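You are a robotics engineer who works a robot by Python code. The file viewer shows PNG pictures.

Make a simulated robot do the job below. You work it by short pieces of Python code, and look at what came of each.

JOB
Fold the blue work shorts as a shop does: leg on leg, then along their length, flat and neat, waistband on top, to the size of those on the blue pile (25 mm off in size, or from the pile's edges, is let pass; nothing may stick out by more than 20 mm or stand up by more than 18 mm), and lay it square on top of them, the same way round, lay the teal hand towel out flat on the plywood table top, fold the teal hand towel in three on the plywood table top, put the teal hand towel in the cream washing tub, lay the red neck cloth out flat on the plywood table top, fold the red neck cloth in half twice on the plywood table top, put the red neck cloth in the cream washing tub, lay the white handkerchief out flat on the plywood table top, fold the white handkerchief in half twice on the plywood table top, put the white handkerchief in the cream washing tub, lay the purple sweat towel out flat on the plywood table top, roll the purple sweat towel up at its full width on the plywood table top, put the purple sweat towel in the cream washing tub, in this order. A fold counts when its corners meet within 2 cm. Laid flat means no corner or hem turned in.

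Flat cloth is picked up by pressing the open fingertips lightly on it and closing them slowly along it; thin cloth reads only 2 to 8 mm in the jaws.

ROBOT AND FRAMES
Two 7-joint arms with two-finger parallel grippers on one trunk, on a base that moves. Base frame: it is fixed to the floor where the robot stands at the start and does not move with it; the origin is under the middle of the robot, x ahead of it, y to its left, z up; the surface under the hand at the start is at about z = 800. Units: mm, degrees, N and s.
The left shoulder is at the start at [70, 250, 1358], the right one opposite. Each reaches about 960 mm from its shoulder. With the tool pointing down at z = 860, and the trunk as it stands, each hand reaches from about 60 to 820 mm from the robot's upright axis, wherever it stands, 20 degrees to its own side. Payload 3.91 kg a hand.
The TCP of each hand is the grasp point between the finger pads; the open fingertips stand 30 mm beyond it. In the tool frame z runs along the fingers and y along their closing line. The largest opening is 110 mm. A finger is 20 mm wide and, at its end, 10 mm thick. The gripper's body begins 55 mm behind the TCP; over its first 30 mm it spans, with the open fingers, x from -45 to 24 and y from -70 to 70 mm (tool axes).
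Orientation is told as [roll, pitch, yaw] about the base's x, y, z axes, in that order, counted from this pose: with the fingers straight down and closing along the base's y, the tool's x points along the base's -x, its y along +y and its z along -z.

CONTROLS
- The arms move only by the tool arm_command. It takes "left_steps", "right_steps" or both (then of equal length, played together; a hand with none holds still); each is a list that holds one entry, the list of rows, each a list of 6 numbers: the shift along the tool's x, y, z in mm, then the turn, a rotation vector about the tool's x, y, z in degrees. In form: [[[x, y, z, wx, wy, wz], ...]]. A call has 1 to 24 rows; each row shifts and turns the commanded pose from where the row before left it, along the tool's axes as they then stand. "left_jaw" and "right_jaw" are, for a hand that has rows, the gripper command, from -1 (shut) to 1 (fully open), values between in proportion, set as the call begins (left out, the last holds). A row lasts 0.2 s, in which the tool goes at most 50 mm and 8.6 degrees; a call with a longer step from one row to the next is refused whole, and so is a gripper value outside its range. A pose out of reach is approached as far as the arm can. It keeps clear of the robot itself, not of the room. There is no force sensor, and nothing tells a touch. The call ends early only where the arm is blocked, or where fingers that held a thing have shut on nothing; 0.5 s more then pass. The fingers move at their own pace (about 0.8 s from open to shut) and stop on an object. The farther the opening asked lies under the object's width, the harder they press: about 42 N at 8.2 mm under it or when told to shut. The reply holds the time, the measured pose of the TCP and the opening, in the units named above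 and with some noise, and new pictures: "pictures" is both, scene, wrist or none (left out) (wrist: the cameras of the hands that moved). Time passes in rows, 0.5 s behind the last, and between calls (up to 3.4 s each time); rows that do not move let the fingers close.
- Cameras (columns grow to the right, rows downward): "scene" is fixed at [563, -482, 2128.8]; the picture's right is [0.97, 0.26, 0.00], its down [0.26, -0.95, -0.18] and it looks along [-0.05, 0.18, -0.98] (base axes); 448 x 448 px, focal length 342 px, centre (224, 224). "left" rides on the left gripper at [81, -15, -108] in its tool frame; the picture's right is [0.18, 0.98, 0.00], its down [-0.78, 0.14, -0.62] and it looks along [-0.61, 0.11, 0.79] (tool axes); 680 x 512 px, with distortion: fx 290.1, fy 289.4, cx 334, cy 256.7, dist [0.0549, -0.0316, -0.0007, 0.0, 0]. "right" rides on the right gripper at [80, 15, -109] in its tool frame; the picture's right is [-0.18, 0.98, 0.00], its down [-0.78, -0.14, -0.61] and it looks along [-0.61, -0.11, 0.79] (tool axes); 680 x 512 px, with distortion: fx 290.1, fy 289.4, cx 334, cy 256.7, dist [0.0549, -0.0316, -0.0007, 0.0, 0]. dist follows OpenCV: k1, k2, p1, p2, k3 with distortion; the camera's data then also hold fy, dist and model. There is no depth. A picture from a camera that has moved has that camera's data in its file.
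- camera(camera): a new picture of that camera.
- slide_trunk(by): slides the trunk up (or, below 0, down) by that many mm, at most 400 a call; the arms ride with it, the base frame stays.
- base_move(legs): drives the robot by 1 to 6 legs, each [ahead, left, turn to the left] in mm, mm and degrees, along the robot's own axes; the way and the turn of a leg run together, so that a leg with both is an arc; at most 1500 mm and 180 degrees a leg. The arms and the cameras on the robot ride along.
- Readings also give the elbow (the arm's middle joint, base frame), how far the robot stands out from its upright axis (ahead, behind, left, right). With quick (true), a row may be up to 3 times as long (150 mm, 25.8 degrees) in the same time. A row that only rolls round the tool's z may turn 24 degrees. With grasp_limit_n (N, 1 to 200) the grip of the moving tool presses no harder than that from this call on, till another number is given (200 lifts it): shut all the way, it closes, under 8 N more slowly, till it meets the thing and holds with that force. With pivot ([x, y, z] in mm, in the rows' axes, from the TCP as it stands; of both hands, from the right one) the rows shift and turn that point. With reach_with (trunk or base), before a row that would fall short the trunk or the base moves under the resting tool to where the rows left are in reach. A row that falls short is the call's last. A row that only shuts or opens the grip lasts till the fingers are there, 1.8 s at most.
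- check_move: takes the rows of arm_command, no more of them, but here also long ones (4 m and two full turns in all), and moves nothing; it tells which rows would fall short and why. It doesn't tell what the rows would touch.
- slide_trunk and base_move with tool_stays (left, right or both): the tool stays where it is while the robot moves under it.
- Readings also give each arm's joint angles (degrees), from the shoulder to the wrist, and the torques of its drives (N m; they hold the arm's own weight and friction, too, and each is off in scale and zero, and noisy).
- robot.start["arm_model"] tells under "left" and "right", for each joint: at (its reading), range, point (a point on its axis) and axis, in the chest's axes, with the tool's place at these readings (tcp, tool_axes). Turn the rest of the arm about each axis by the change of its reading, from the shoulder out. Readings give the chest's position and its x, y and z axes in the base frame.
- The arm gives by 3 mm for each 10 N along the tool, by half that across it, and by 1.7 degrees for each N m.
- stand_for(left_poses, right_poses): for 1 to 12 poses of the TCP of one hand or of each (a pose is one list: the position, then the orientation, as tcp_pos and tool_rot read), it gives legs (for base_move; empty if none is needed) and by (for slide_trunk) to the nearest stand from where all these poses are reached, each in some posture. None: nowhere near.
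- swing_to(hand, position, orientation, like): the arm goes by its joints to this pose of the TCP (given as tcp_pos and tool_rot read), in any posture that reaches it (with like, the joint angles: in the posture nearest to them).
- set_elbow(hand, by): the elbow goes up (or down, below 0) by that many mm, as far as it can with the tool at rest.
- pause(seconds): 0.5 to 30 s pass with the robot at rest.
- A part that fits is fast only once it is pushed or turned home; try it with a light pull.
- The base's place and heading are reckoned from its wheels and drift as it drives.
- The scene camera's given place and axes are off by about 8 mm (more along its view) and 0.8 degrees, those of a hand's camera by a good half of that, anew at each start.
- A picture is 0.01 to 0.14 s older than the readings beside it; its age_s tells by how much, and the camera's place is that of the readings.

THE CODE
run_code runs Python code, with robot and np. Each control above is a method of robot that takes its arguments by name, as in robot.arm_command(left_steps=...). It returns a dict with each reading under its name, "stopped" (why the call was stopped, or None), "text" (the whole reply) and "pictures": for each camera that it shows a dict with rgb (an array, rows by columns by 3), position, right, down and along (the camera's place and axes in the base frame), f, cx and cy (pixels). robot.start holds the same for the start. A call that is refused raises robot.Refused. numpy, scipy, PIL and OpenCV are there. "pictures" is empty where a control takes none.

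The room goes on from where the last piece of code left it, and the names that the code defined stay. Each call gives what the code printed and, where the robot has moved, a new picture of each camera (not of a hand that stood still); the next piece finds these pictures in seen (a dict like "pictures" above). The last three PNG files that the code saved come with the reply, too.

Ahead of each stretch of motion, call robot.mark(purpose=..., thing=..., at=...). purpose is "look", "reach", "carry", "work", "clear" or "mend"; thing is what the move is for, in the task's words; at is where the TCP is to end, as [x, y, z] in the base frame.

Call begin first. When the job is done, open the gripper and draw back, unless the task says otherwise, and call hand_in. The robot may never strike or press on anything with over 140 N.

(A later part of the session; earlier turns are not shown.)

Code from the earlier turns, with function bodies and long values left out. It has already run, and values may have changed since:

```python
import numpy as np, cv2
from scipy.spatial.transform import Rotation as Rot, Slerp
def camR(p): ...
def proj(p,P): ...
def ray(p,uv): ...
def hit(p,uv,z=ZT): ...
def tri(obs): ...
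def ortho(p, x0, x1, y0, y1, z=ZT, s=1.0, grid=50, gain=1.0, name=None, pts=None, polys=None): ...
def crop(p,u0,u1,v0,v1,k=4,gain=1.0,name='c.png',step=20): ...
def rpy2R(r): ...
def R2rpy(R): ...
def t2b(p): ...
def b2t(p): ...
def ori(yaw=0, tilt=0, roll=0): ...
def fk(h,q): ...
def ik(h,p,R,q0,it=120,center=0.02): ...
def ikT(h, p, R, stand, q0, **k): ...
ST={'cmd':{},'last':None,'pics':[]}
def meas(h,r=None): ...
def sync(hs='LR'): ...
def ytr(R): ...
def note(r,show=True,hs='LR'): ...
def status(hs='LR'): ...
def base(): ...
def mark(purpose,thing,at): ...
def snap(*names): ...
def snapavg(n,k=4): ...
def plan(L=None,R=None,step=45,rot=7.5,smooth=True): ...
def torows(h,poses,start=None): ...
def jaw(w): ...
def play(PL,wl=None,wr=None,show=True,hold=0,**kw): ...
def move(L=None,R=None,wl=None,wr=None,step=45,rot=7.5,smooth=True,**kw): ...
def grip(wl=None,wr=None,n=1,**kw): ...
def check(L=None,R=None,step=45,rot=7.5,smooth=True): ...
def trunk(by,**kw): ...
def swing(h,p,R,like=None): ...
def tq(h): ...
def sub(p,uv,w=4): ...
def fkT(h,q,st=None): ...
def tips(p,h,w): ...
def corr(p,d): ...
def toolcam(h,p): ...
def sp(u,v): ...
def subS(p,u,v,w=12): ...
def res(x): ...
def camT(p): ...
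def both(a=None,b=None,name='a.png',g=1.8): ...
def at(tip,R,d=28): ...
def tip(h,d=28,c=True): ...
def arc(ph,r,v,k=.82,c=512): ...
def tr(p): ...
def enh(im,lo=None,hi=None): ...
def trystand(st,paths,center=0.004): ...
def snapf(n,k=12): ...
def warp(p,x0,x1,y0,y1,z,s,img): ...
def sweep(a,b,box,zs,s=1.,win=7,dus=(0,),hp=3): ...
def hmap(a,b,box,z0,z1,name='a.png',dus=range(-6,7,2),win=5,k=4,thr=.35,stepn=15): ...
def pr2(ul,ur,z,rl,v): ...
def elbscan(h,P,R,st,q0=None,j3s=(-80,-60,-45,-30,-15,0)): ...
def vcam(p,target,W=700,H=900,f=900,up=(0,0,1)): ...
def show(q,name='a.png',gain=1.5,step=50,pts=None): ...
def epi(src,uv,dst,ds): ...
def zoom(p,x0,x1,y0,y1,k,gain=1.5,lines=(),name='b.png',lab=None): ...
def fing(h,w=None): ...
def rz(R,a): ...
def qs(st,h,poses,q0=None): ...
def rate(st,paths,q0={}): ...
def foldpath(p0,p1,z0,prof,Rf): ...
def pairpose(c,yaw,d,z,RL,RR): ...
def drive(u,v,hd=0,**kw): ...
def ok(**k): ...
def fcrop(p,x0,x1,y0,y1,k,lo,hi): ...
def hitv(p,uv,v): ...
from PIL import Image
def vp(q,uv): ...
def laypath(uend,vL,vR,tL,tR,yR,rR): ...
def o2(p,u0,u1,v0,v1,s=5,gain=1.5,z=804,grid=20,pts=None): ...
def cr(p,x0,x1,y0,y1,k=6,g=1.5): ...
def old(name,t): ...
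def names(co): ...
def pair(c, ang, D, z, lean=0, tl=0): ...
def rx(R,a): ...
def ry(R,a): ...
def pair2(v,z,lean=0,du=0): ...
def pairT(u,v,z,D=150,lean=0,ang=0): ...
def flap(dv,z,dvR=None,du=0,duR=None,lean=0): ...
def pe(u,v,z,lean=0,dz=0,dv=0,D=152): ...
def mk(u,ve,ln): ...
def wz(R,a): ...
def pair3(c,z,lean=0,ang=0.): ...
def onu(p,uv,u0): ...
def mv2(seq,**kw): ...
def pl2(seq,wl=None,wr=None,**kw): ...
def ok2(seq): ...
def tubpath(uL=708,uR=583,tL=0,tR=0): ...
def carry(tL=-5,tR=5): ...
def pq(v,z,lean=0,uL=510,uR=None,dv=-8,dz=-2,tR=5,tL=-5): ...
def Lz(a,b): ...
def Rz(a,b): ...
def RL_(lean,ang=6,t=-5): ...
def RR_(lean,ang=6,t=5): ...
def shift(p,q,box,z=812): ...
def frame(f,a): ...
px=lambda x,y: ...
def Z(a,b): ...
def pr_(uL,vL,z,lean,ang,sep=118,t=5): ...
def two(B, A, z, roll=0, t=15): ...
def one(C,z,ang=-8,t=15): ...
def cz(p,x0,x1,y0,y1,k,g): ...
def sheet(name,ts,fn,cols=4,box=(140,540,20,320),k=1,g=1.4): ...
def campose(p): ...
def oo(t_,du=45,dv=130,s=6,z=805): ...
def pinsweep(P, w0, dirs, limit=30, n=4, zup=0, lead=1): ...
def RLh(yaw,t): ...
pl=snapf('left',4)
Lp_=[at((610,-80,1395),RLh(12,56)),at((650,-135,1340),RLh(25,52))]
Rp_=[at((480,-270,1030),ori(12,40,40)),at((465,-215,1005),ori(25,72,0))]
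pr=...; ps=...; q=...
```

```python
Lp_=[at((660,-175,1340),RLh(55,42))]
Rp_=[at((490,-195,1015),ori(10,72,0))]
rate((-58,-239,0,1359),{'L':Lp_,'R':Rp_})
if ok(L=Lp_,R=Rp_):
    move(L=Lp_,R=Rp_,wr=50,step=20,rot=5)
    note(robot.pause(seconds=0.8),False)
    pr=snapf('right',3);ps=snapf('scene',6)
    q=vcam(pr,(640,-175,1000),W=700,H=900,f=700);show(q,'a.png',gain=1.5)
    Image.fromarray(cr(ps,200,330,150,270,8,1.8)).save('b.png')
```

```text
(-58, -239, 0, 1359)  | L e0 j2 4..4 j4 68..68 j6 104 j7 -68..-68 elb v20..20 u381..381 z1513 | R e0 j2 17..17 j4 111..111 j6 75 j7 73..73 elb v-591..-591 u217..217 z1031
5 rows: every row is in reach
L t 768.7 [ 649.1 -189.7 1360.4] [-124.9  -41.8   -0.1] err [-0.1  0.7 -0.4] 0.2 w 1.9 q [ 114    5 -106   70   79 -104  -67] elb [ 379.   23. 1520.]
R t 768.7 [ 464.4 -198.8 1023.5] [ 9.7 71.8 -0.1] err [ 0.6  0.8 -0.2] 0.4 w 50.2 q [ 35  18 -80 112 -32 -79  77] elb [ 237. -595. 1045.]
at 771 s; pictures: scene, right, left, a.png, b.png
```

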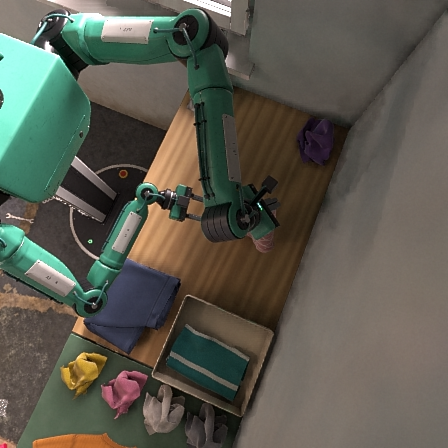

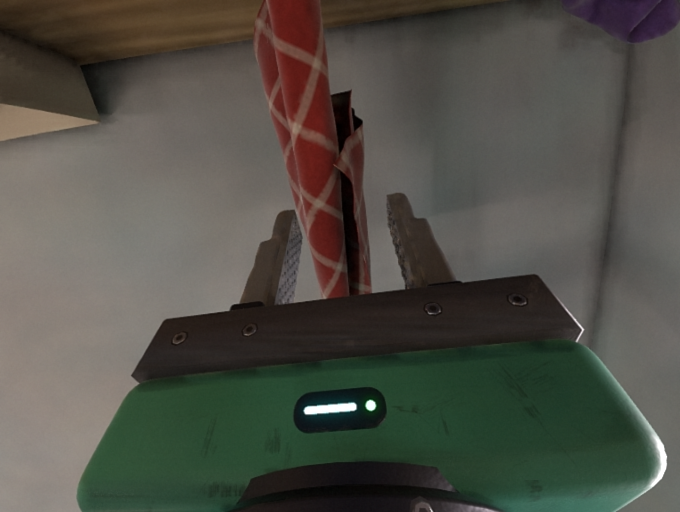

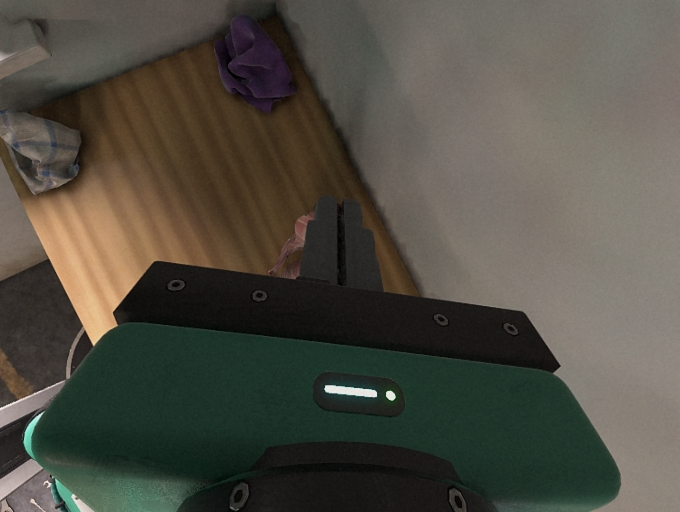

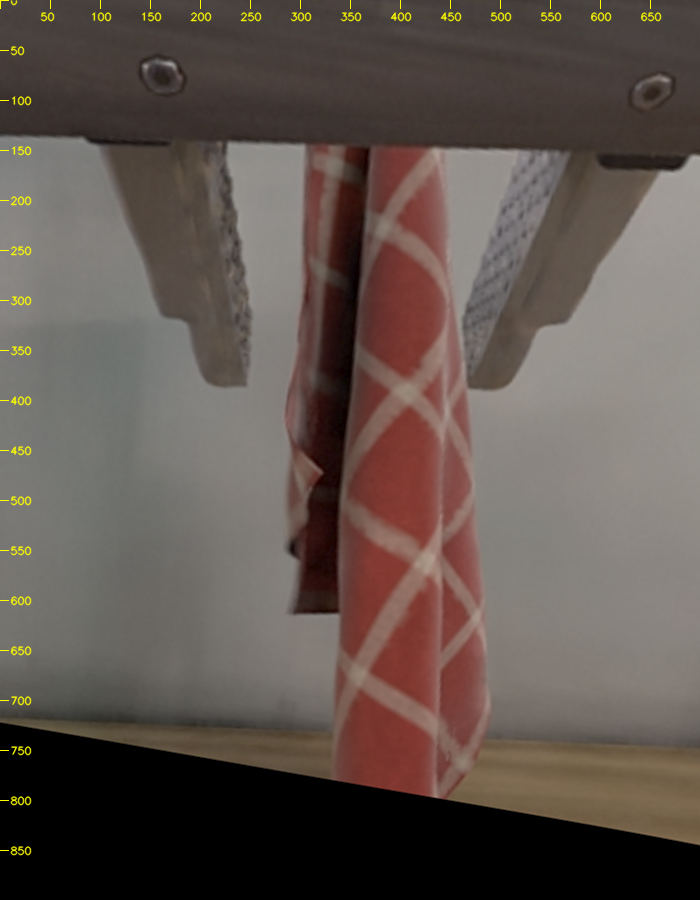

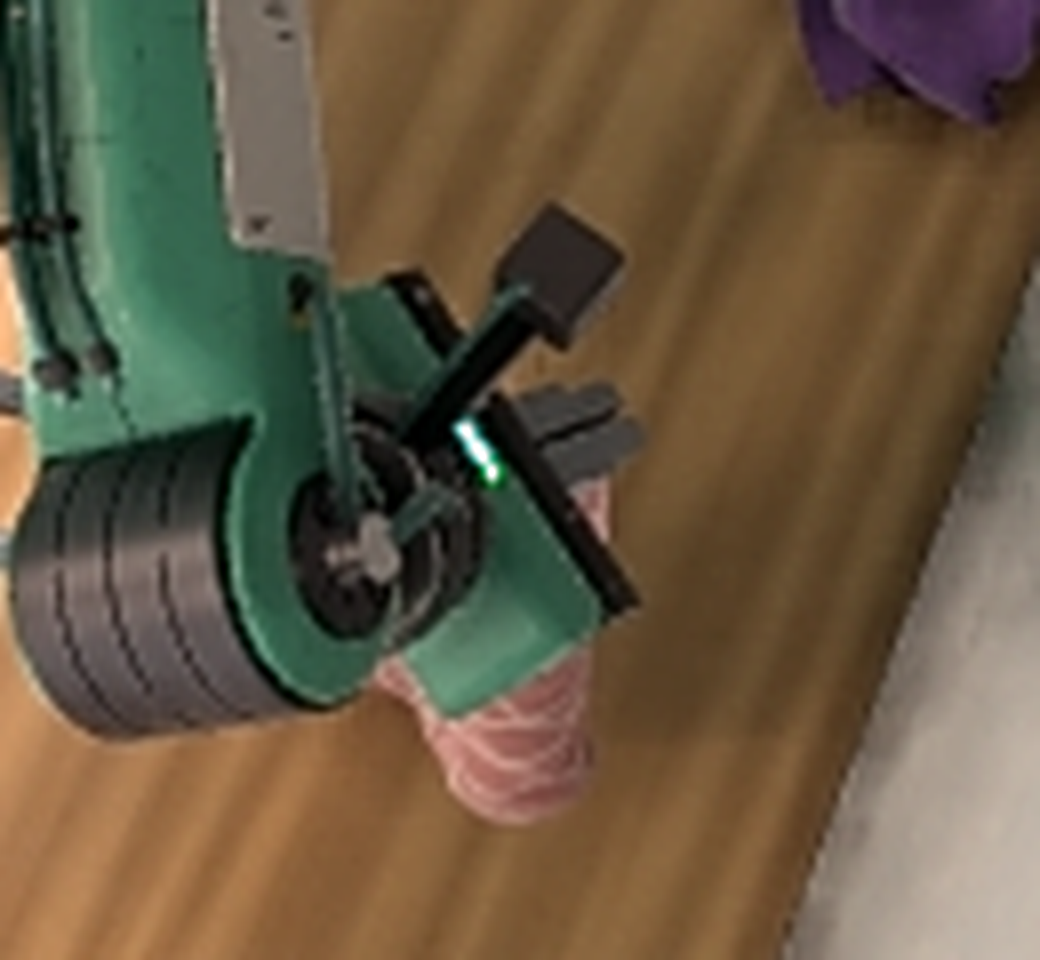

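```python
pl=snapf('left',6);pr=snapf('right',6)
Image.fromarray(np.hstack([cr(pl,240,340,195,295,9,2.2),cr(pr,300,400,100,200,9,2.0)])).save('a.png')
print(pr['position'],pl['position'])
print(tri([(pr,(334,165)),(pl,(268,275))]))
```

```text
[ 330.7 -211.8  980.3] [ 627.7 -193.6 1499.8]
(array([ 577.5, -176.5,  988.9]), [8.2, 8.2])
at 771 s; pictures: a.png
```

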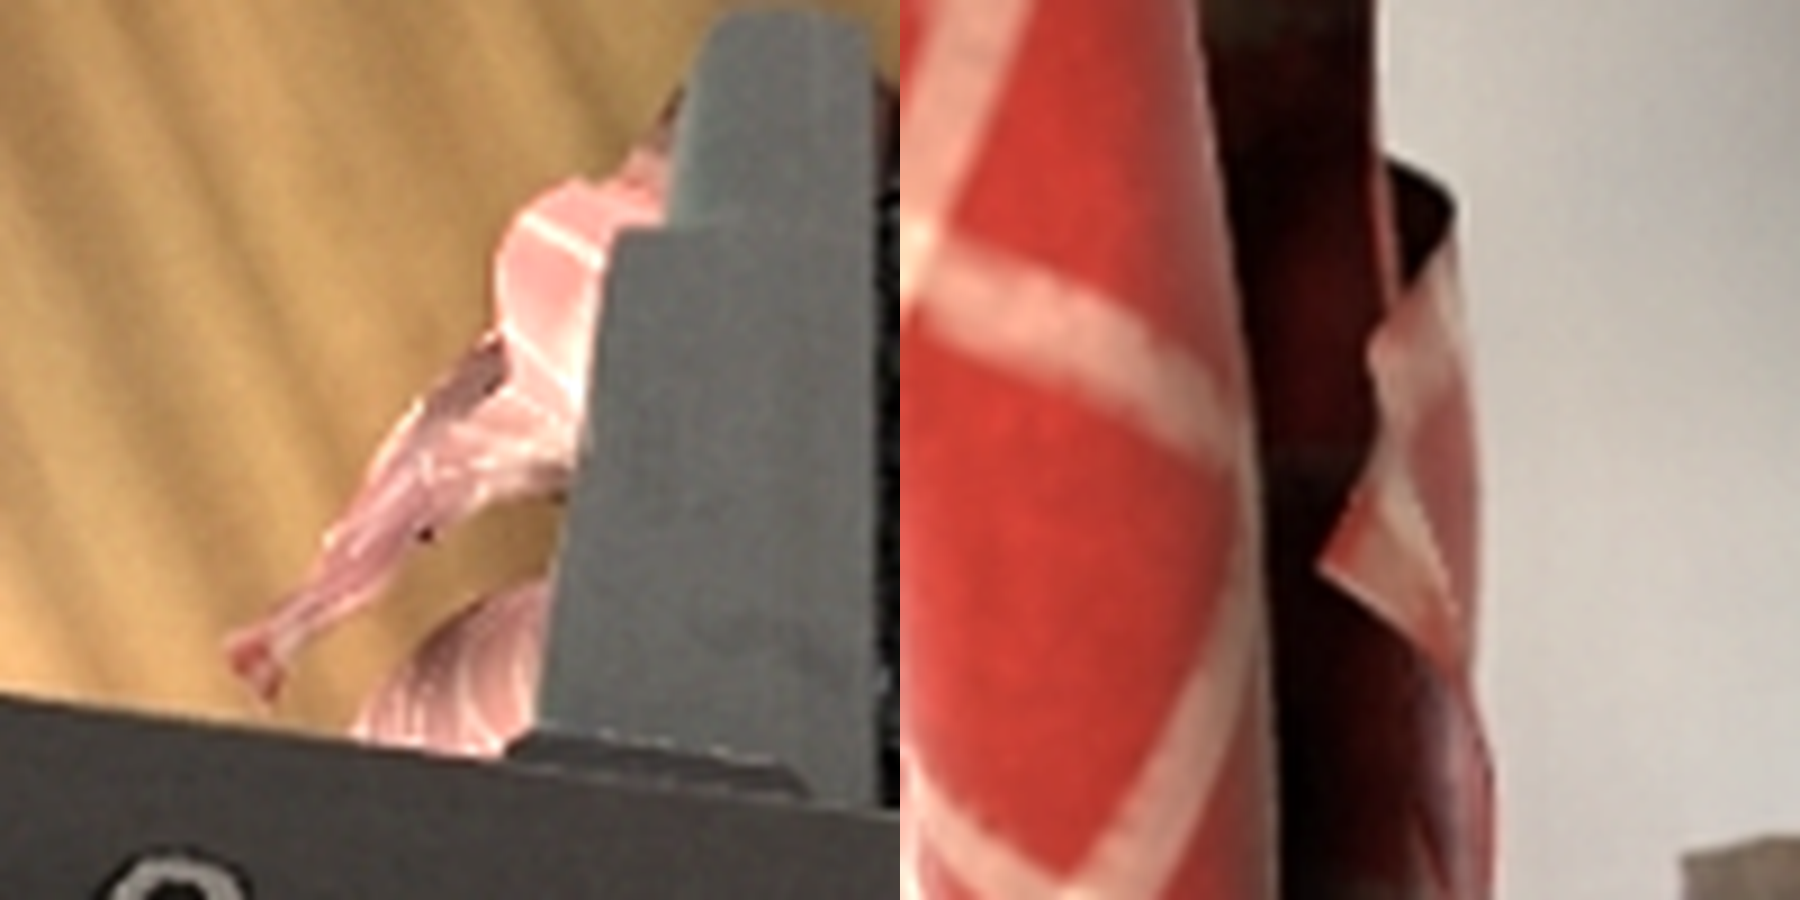

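```python
c,res_=tri([(pr,(346.4,163.3)),(pl,(269.8,272.5))]);print(c,res_)
print(hit(pl,(265,268),1000),hit(pl,(283,248),1000),hit(pl,(280,276),1000),hit(pl,(298,262),1000))
RRg=ori(8,72,0)
Rp_=[at(c+[-18,1,20],RRg)]
if ok(R=Rp_):
    move(R=Rp_,wr=30,step=25)
    pr=snapf('right',4);pl=snapf('left',4)
    Image.fromarray(np.hstack([cr(pl,230,340,195,295,9,2.2),cr(pr,260,440,100,300,4,2.0)[:800].repeat(1,0) if False else np.array(Image.fromarray(cr(pr,250,450,100,300,4,2.0)).resize((900,900)))])).save('a.png')
```

```text
[ 581.8 -169.8  989.2] [4.0, 4.0]
[ 578.5 -156.1 1000. ] [ 620.3 -139.1 1000. ] [ 594.5 -179.5 1000. ] [ 632.1 -171.9 1000. ]
2 rows: every row is in reach
R t 772.8 [ 538.2 -172.1 1017.2] [ 8.2 72.   0.1] err [ 0.8  0.4 -0.7] 0.2 w 29.8 q [ 39  12 -77  99 -28 -73  78] elb [ 266. -557. 1058.]
at 773 s; pictures: scene, right, a.png
```

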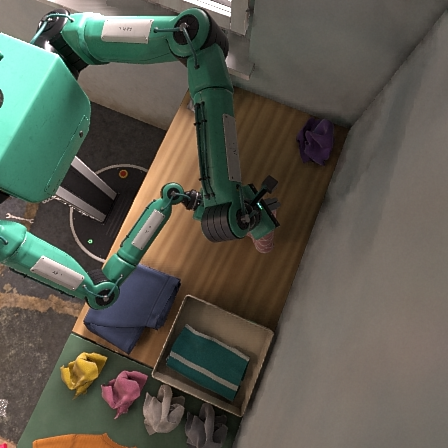

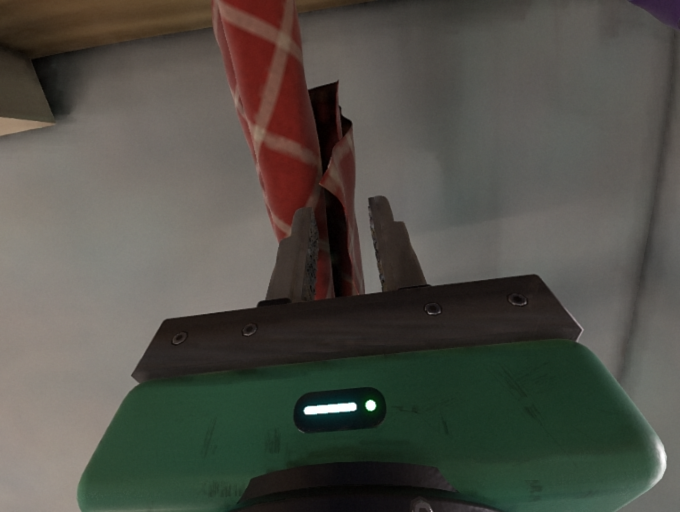

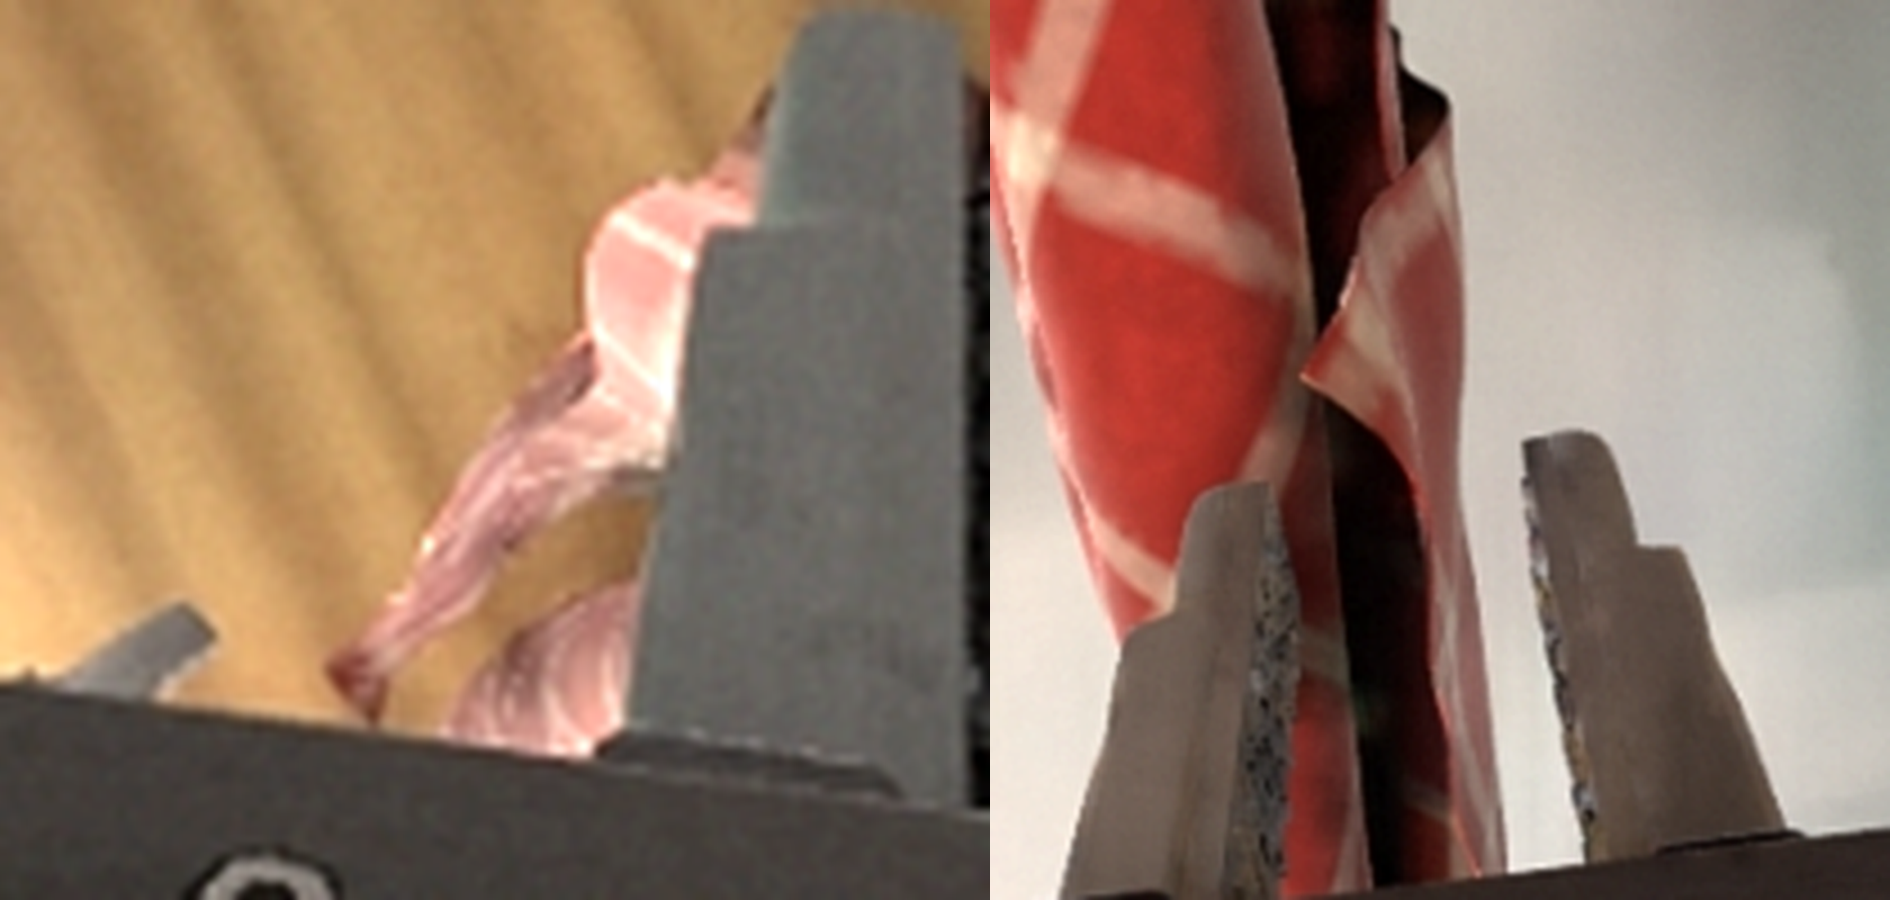

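```python
p_,R_=meas('R');ft=p_+30*R_[:,2]+15*R_[:,1]-10*R_[:,0];print('true',ft,'seen',hit(pl,(254,265.5),ft[2]))
off=ft-hit(pl,(254,265.5),ft[2])
for uv in [(271.3,275),(266.5,269),(272,263),(280,258),(287,253),(281,272),(287,265),(298,260)]:
    print(uv,(hit(pl,uv,1000)+off).round(0))
print(tri([(pr,(319.6,184)),(pl,(271.3,275))]))
```

```text
true [ 567.3 -152.8 1017.5] seen [ 566.7 -145.6 1017.5]
(271.3, 275) [ 583. -178. 1000.]
(266.5, 269) [ 581. -166. 1000.]
(272, 263) [ 593. -161. 1000.]
(280, 258) [ 609. -159. 1000.]
(287, 253) [ 623. -157. 1000.]
(281, 272) [ 600. -181. 1000.]
(287, 265) [ 614. -175. 1000.]
(298, 260) [ 634. -176. 1000.]
(array([ 581.7, -173.7,  989.2]), [3.1, 3.1])
at 773 s; pictures: none, as the robot has not moved
```

```python
RRg=ori(12,72,0)
Rp_=[at((587,-166,1002),RRg),at((597,-159,999),RRg),at((608,-155,995),RRg)]
if ok(R=Rp_):
    move(R=Rp_,wr=27,step=14)
    play({'R':[at((609,-158,995),RRg),at((609,-160,995),RRg)]},None,0,hold=1,grasp_limit_n=30)
    pr=snapf('right',4);pl=snapf('left',4)
    Image.fromarray(np.hstack([cr(pl,230,340,195,295,9,2.2),np.array(Image.fromarray(cr(pr,250,450,100,300,4,2.0)).resize((900,900)))])).save('a.png')
```

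```text
2 rows: every row is in reach
R t 774.1 [ 582.2 -159.6 1003.2] [11.7 72.   0.1] err [ 0.3  1.  -0.5] 0.3 w 26.9 q [ 42  11 -77  91 -26 -64  79] elb [ 283. -548. 1070.]
R t 775.0 [ 583.5 -164.3 1003.5] [12.2 71.8  0.2] err [ 0.6  1.2 -0.2] 0.3 w 1.9 q [ 43  12 -77  91 -25 -63  79] elb [ 283. -553. 1071.]
at 775 s; pictures: scene, right, a.png
```

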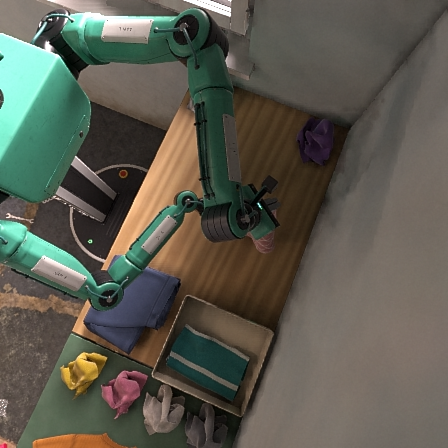

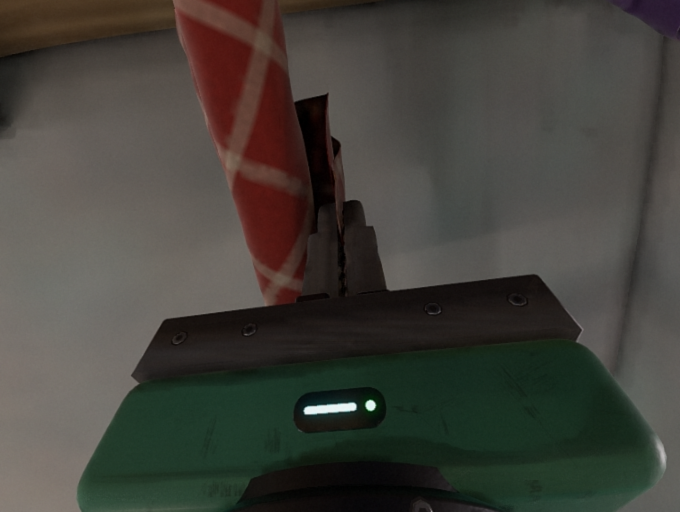

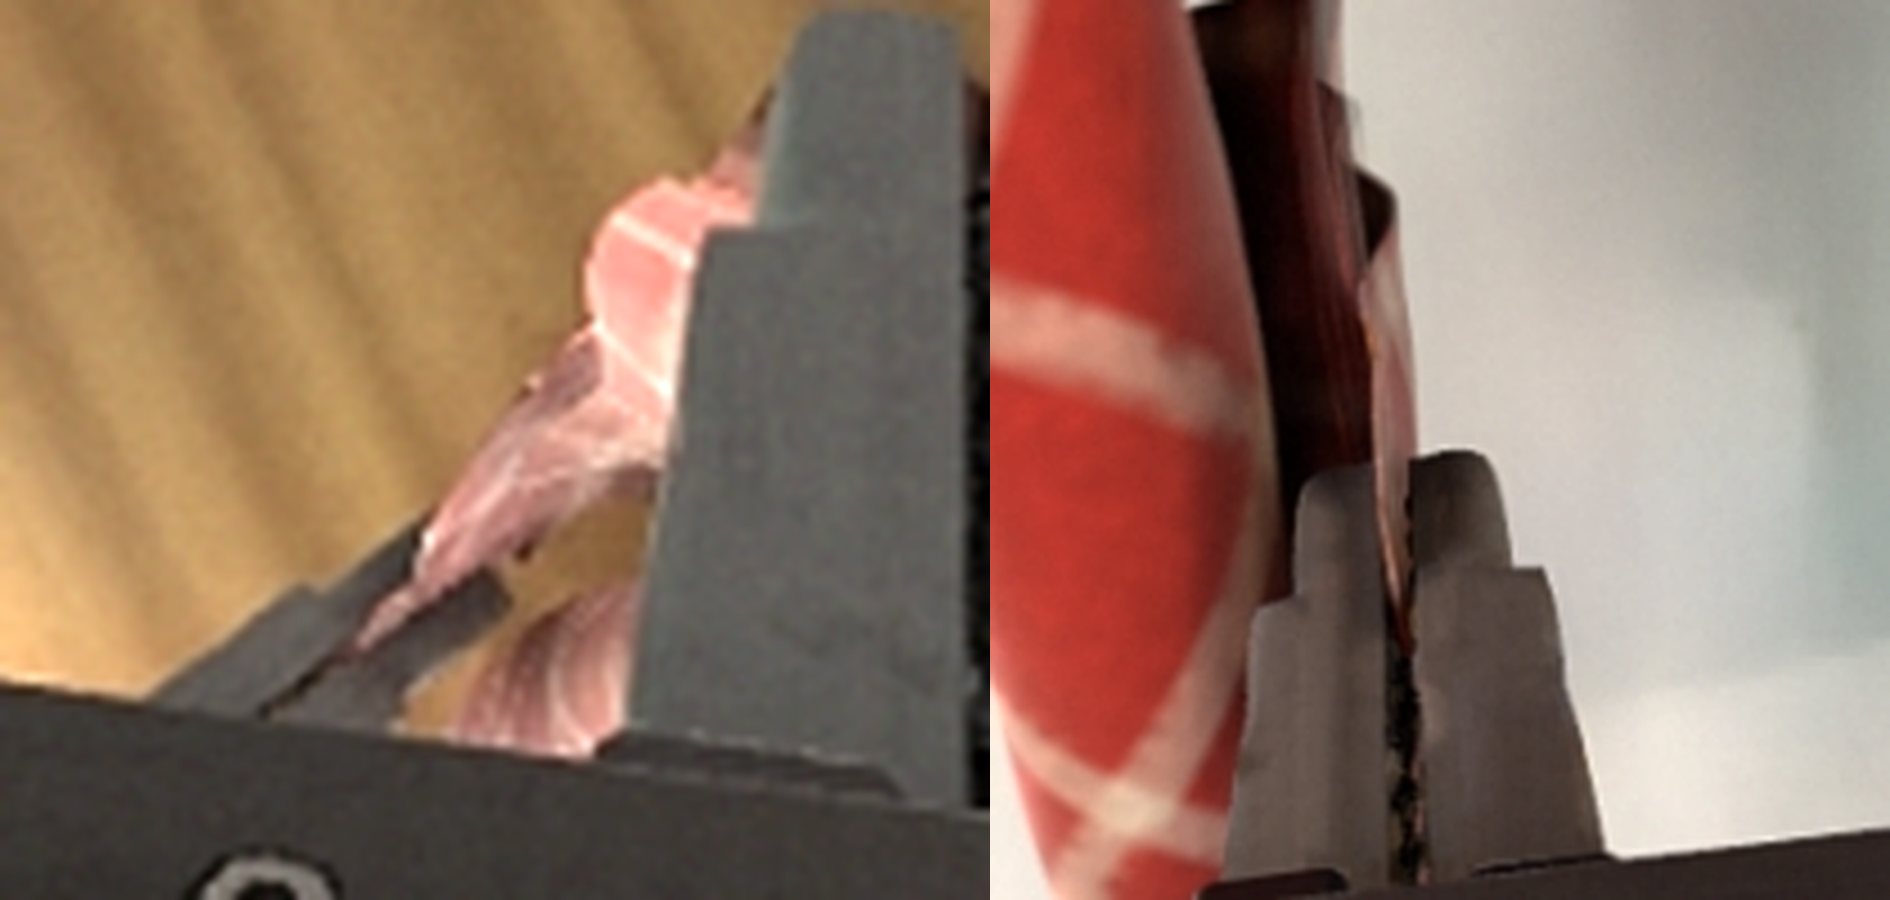

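```python
def slerpR(A,B,s): return Slerp([0,1],Rot.from_matrix([A,B]))(s).as_matrix()
RRh=ry(rx(ori(90,0,0),15),-20)
Lp_=[at((640,-130,1330),ry(ori(-95,0,0),-32)),at((580,-60,1305),ry(ori(-50,0,0),-28)),at((500,-10,1270),ry(ori(0,0,0),-24)),at((420,15,1240),ry(ori(35,0,0),-22)),at((370,20,1228),ry(ori(55,0,0),-20))]
Rp_=[at((540,-185,1025),slerpR(RRg,RRh,0.1)),at((470,-235,1055),slerpR(RRg,RRh,0.3)),at((415,-280,1105),slerpR(RRg,RRh,0.55)),at((385,-305,1175),slerpR(RRg,RRh,0.8)),at((370,-315,1222),RRh)]
for a,b in zip(Lp_,Rp_): print(np.linalg.norm(a[0]+28*a[1][:,2]-b[0]-28*b[1][:,2]).round(0),end=' ')
rate((-58,-239,0,1359),{'L':Lp_,'R':Rp_})
print(ok(L=Lp_,R=Rp_))
lay=[(380,1190,-20),(430,1130,-18),(520,1020,-12),(620,900,-6),(700,825,0)]
rate((-58,-239,0,1359),{'L':Lp_+[at((u_,20,z_),ry(ori(55,0,0),t_)) for u_,z_,t_ in lay],'R':Rp_+[at((u_,-315,z_),ry(rx(ori(90,0,0),15),t_)) for u_,z_,t_ in lay]})
```

```text
326.0 324.0 328.0 328.0 335.0 (-58, -239, 0, 1359)  | L e0 j2 29..66 j4 94..141 j6 89 j7 -29..129 elb v193..371 u182..349 z1400 | R e0 j2 19..42 j4 107..141 j6 83 j7 4..66 elb v-745..-601 u256..324 z1070
27 rows: every row is in reach
True
(-58, -239, 0, 1359)  | L e0 j2 13..66 j4 27..141 j6 89 j7 -29..129 elb v87..371 u182..364 z1186 | R e0 j2 -2..42 j4 12..141 j6 83 j7 -80..66 elb v-745..-448 u256..370 z1070
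at 775 s; pictures: scene
```

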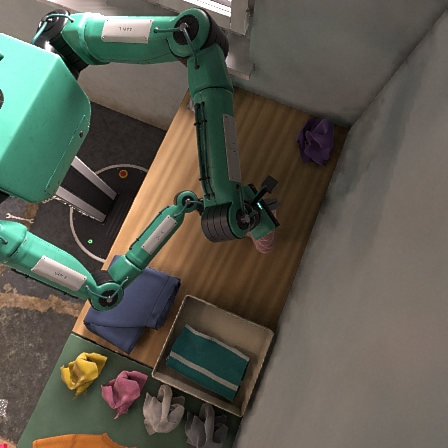

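```python
sh=[np.array([0,-d,0]) for d in (5,12,20,28,30)]
Lp2=[(p[0]+s_,p[1]) for p,s_ in zip(Lp_,sh)];Rp2=[(p[0]+s_,p[1]) for p,s_ in zip(Rp_,sh)]
if ok(L=Lp2,R=Rp2):
    mark('mend','red neck cloth',(370,-10,1250))
    move(L=Lp2,R=Rp2,rot=8.4)
    ps=snapf('scene',4)
```

```text
27 rows: every row is in reach
L t 782.1 [ 359.3   -9.7 1253.9] [ 53.4  11.6 -16.4] err [-1.1  0.3 -0.4] 0.2 w 1.9 q [101  62 -85 142  84 -91 136] elb [ 217.  352. 1400.]
R t 782.1 [ 360.6 -351.2 1246.4] [ 90.   15.1 -20. ] err [-0.1  1.  -1. ] 0.1 w 1.9 q [ 90  47 -77 140  79 -84   1] elb [ 301. -767. 1364.]
at 782 s; pictures: scene, right, left
```

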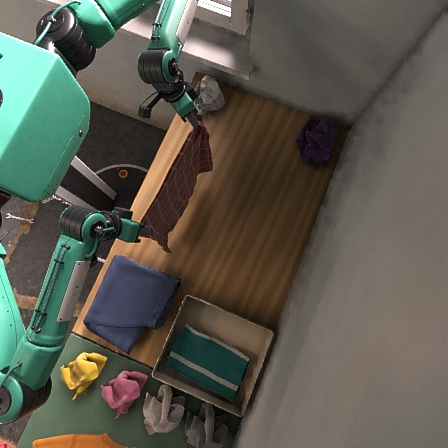

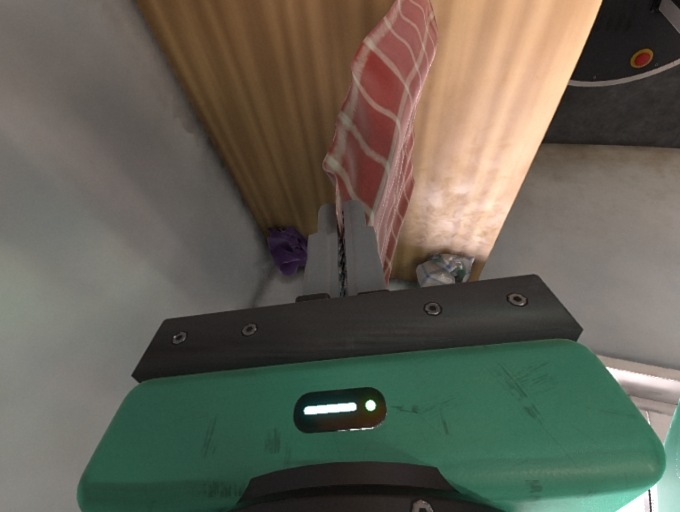

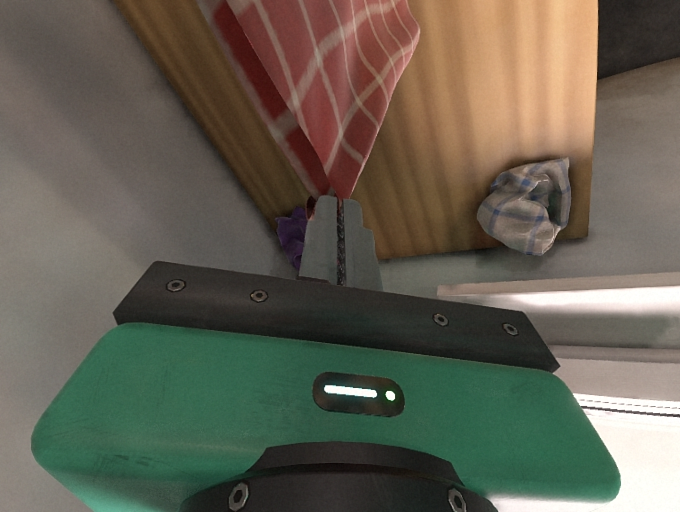

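```python
pl=snapf('left',4);pr=snapf('right',4);ps=snapf('scene',10)
Image.fromarray(cr(ps,120,250,100,270,7,2.0)).save('a.png')
Image.fromarray(np.hstack([cr(pl,180,460,0,260,4,1.6),cr(pr,290,470,0,260,4,1.4)])).save('b.png')
```

```text
at 785 s; pictures: a.png, b.png
```

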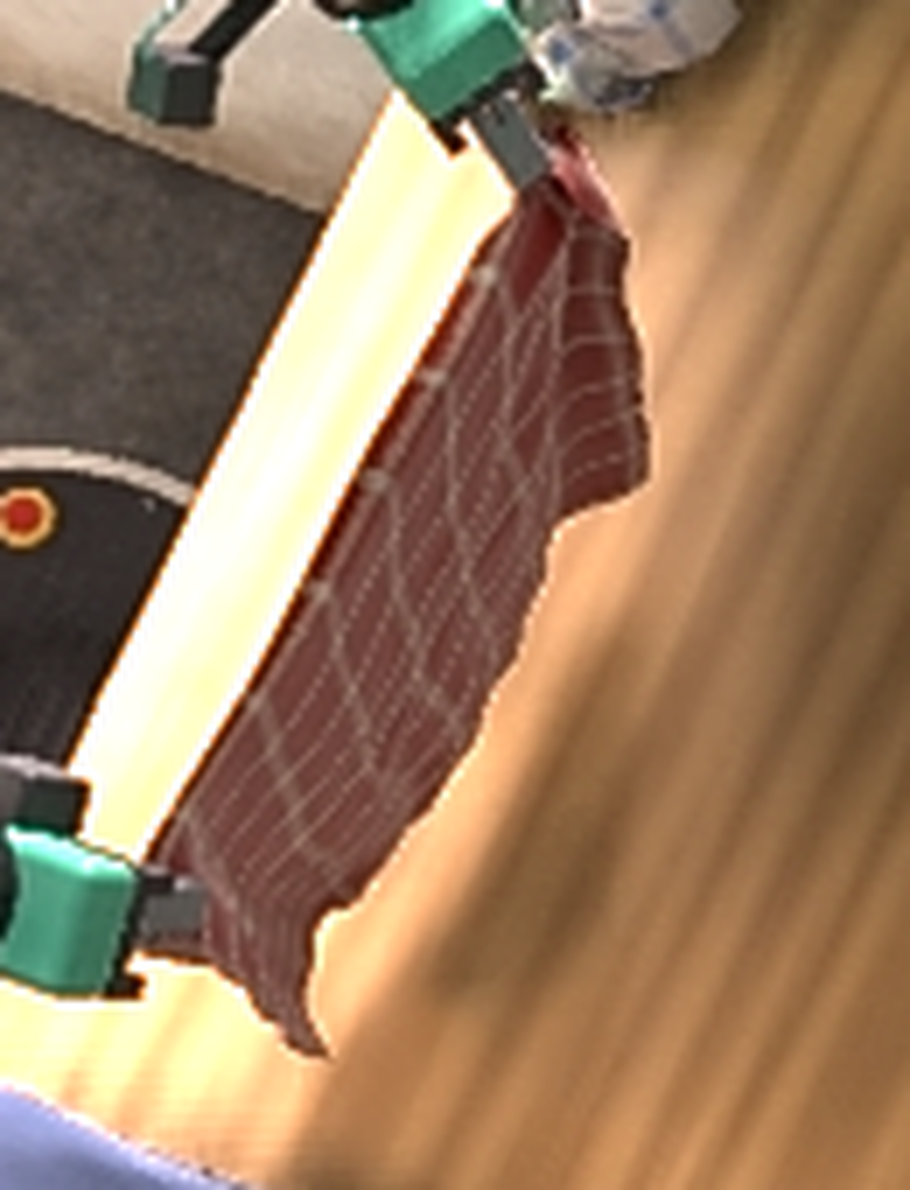

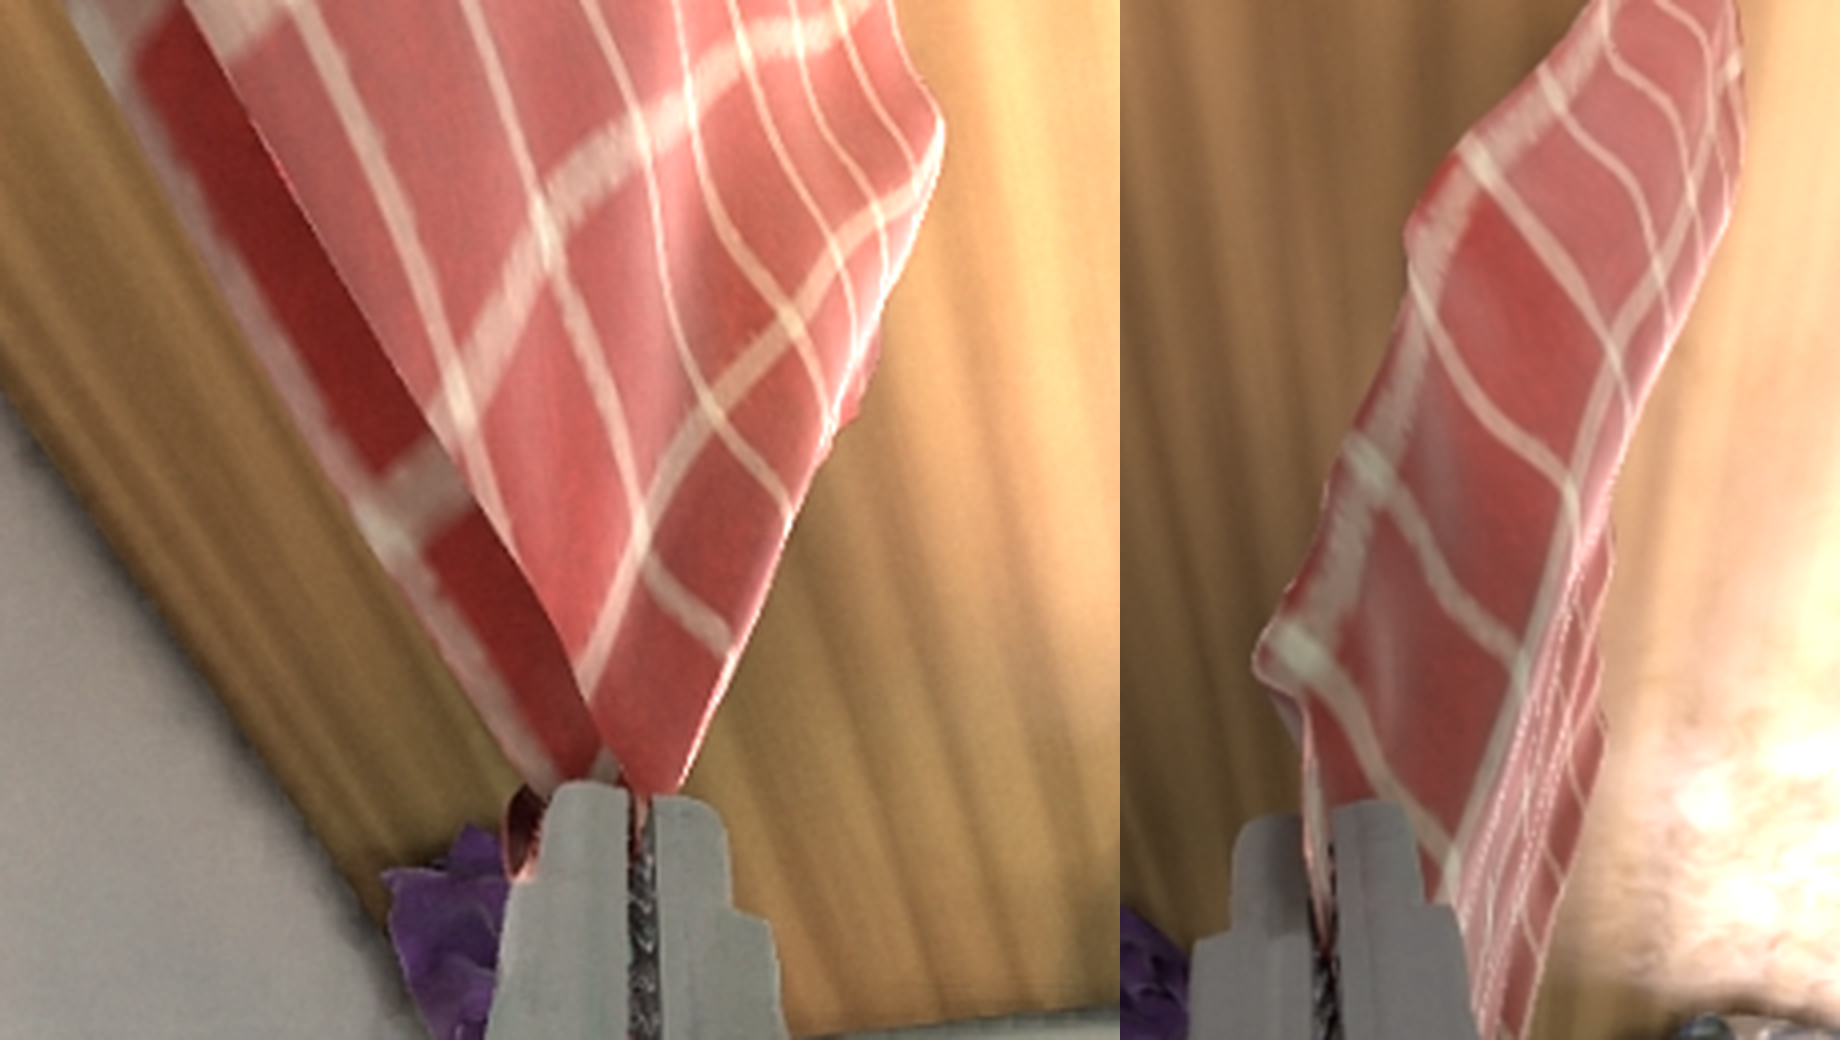

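```python
RLq=lambda t,y=75,r=0: ry(rx(ori(y,0,0),r),-t)
RRq=lambda t,r=15: ry(rx(ori(90,0,0),r),-t)
lay=[(520,1235,28,60,0),(690,1228,35,65,0),(700,1205,35,68,0),(665,1170,35,70,-3),(590,1100,35,72,-6),(500,1005,38,75,-10),(410,905,42,75,-15),(345,845,46,75,-20),(305,820,50,75,-22)]
Lp_=[at((u_,-8,z_),RLq(t_,y_,r_)) for u_,z_,t_,y_,r_ in lay]
Rp_=[at((u_,-346,z_-3),RRq(t_)) for u_,z_,t_,y_,r_ in lay]
rate((-58,-239,0,1359),{'L':Lp_,'R':Rp_})
print(ok(L=Lp_[:3],R=Rp_[:3]))
for p_,R_ in (Lp_[-1],Rp_[-1]):
    print(min((p_+R_@np.array([x,y,-55]))[2] for x in(-45,24) for y in (-70,70)), (p_+R_@np.array([81,0,-108]))[2])
```

```text
(-58, -239, 0, 1359)  | L e0 j2 41..57 j4 92..124 j6 84 j7 118..140 elb v261..340 u-125..324 z1092 | R e0 j2 33..45 j4 89..122 j6 76 j7 -36..5 elb v-758..-693 u78..354 z1063
8 rows: every row is in reach
True
811.7636298925643 903.8335751766438
810.9175804736765 887.964761107252
at 785 s; pictures: scene
```

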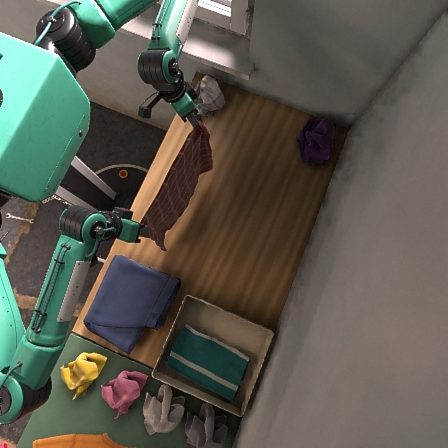

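```python
lay=[(520,1235,28,60,0),(690,1230,35,65,0),(705,1207,35,68,0),(672,1172,35,70,-2),(598,1100,35,72,-4),(510,1005,36,75,-6),(425,908,38,75,-8),(362,848,40,75,-10),(320,824,42,75,-10)]
Lp_=[at((u_,-18,z_),RLq(t_,y_,r_)) for u_,z_,t_,y_,r_ in lay]
Rp_=[at((u_,-356,z_-3),RRq(t_)) for u_,z_,t_,y_,r_ in lay]
rate((-58,-239,0,1359),{'L':Lp_,'R':Rp_})
if ok(L=Lp_[:2],R=Rp_[:2]):
    move(L=Lp_[:2],R=Rp_[:2],step=30)
    g=ok(L=Lp_[2:],R=Rp_[2:])
    if g: move(L=Lp_[2:],R=Rp_[2:],step=30)
    ps=snapf('scene',8);Image.fromarray(cr(ps,120,300,110,300,5,1.4)).save('a.png')
```

```text
(-58, -239, 0, 1359)  | L e0 j2 39..53 j4 90..124 j6 84 j7 119..139 elb v252..322 u-93..330 z1064 | R e0 j2 34..46 j4 88..121 j6 76 j7 -37..0 elb v-764..-697 u102..352 z1079
7 rows: every row is in reach
L t 787.8 [ 673.   -18.  1252.6] [ 60.2  16.5 -31.1] err [-0.9 -0.  -0.3] 0.3 w 1.9 q [ 95  42 -89  96  65 -73 121] elb [ 320.  266. 1386.]
R t 787.8 [ 674.4 -362.4 1248. ] [ 90.3  14.7 -35. ] err [-0.1  0.9 -1.2] 0.3 w 1.9 q [ 88  36 -80  94  68 -66 -35] elb [ 347. -709. 1350.]
13 rows: every row is in reach
L t 792.4 [298.9 -13.7 845.5] [ 69.9   3.5 -42.7] err [-2.6 -0.6  1. ] 0.2 w 1.9 q [ -3  55 -59 122 -19 -50 156] elb [  11.  326. 1114.]
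R t 792.4 [ 301.  -362.6  840.7] [ 90.3  14.8 -42. ] err [-0.9  0.6 -0.4] 0.2 w 1.9 q [  32   45 -100  119  -21  -62   12] elb [ 165. -759. 1106.]
at 793 s; pictures: scene, right, left, a.png
```

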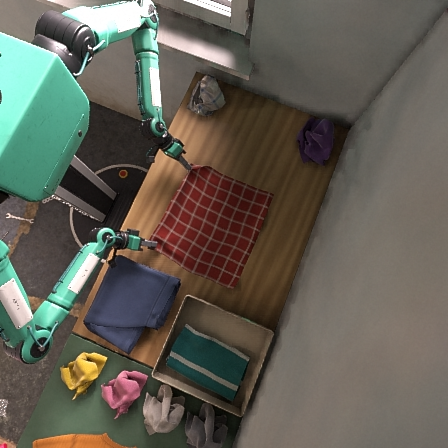

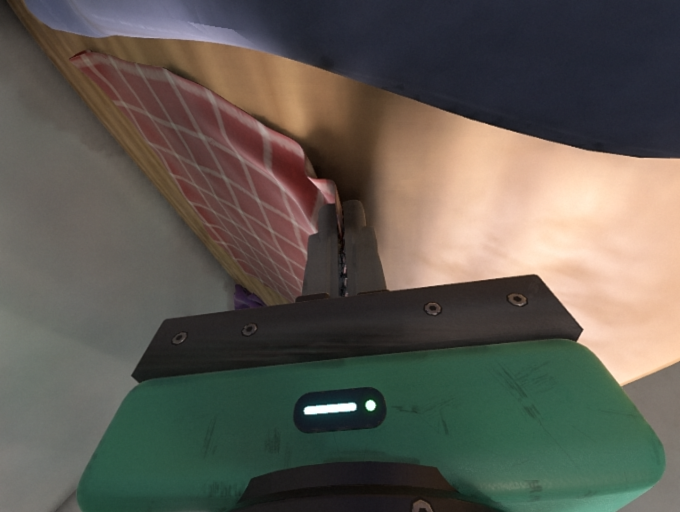

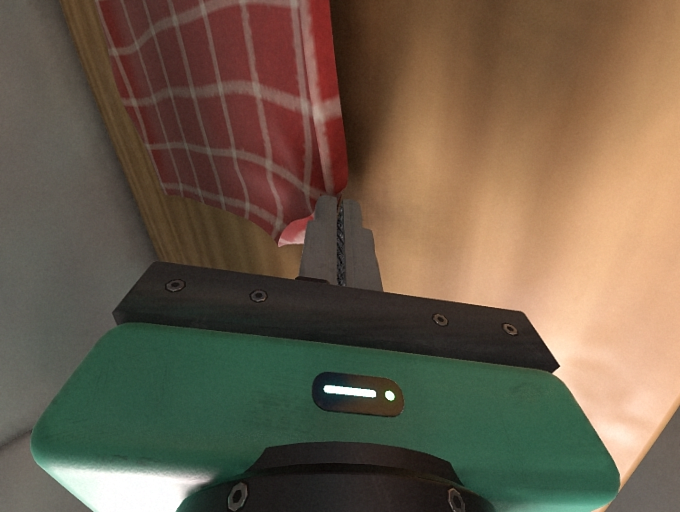

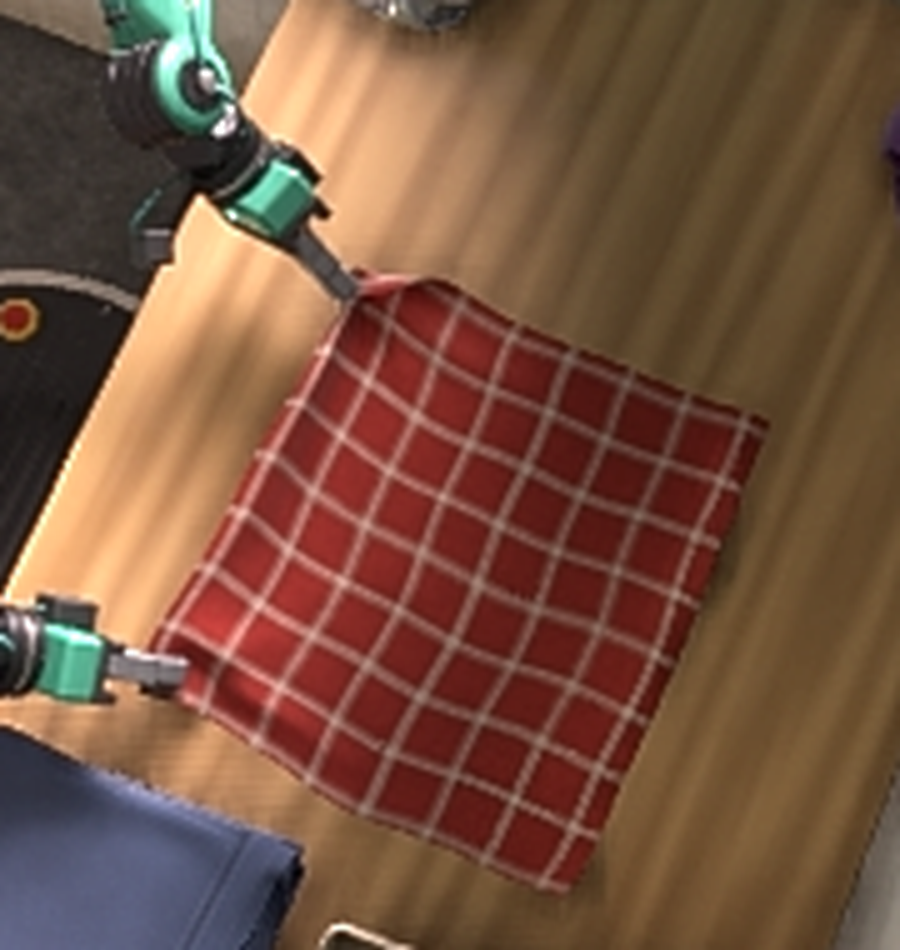

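```python
tl_=tip('L');tr_=tip('R');RL=ST['cmd']['L'][1];RR=ST['cmd']['R'][1]
Lp_=[at(tl_+[-4,3,1],RL),at(tl_+[-14,10,6],RL),at(tl_+[-28,20,22],RL),at(tl_+[-30,30,60],RLq(32,55,-8))]
Rp_=[at(tr_+[-4,0,0],RR),at(tr_+[-14,-1,5],RR),at(tr_+[-30,-3,20],RR),at(tr_+[-25,0,60],RRq(32,10))]
if ok(L=Lp_,R=Rp_):
    mark('clear','red neck cloth',Lp_[-1][0])
    play({'L':Lp_[:3],'R':Rp_[:3]},24,22,grasp_limit_n=200)
    Lp_=[at((330,10,900),RLq(25,30,-5)),at((420,15,930),RLq(10,-35,0)),at((490,15,930),ori(-90,0,0))]
    Rp_=[at((320,-356,890),RRq(28,10)),at((410,-360,925),RRq(12,5)),at((490,-360,928),ori(90,0,0))]
    ps=snapf('scene',8);Image.fromarray(cr(ps,120,300,110,300,5,1.4)).save('a.png')
```

```text
4 rows: every row is in reach
L t 794.4 [271.7   7.1 865.8] [ 69.7   3.8 -42.9] err [-1.9  0.3 -0.7] 0.1 w 24.0 q [-14  58 -49 127 -20 -48 155] elb [ -29.  340. 1136.]
R t 794.4 [ 271.5 -366.1  860.9] [ 90.3  14.7 -41.9] err [-0.4  0.2 -0.2] 0.3 w 21.8 q [  30   47 -101  125  -23  -66   12] elb [ 152. -769. 1109.]
at 794 s; pictures: scene, right, left, a.png
```

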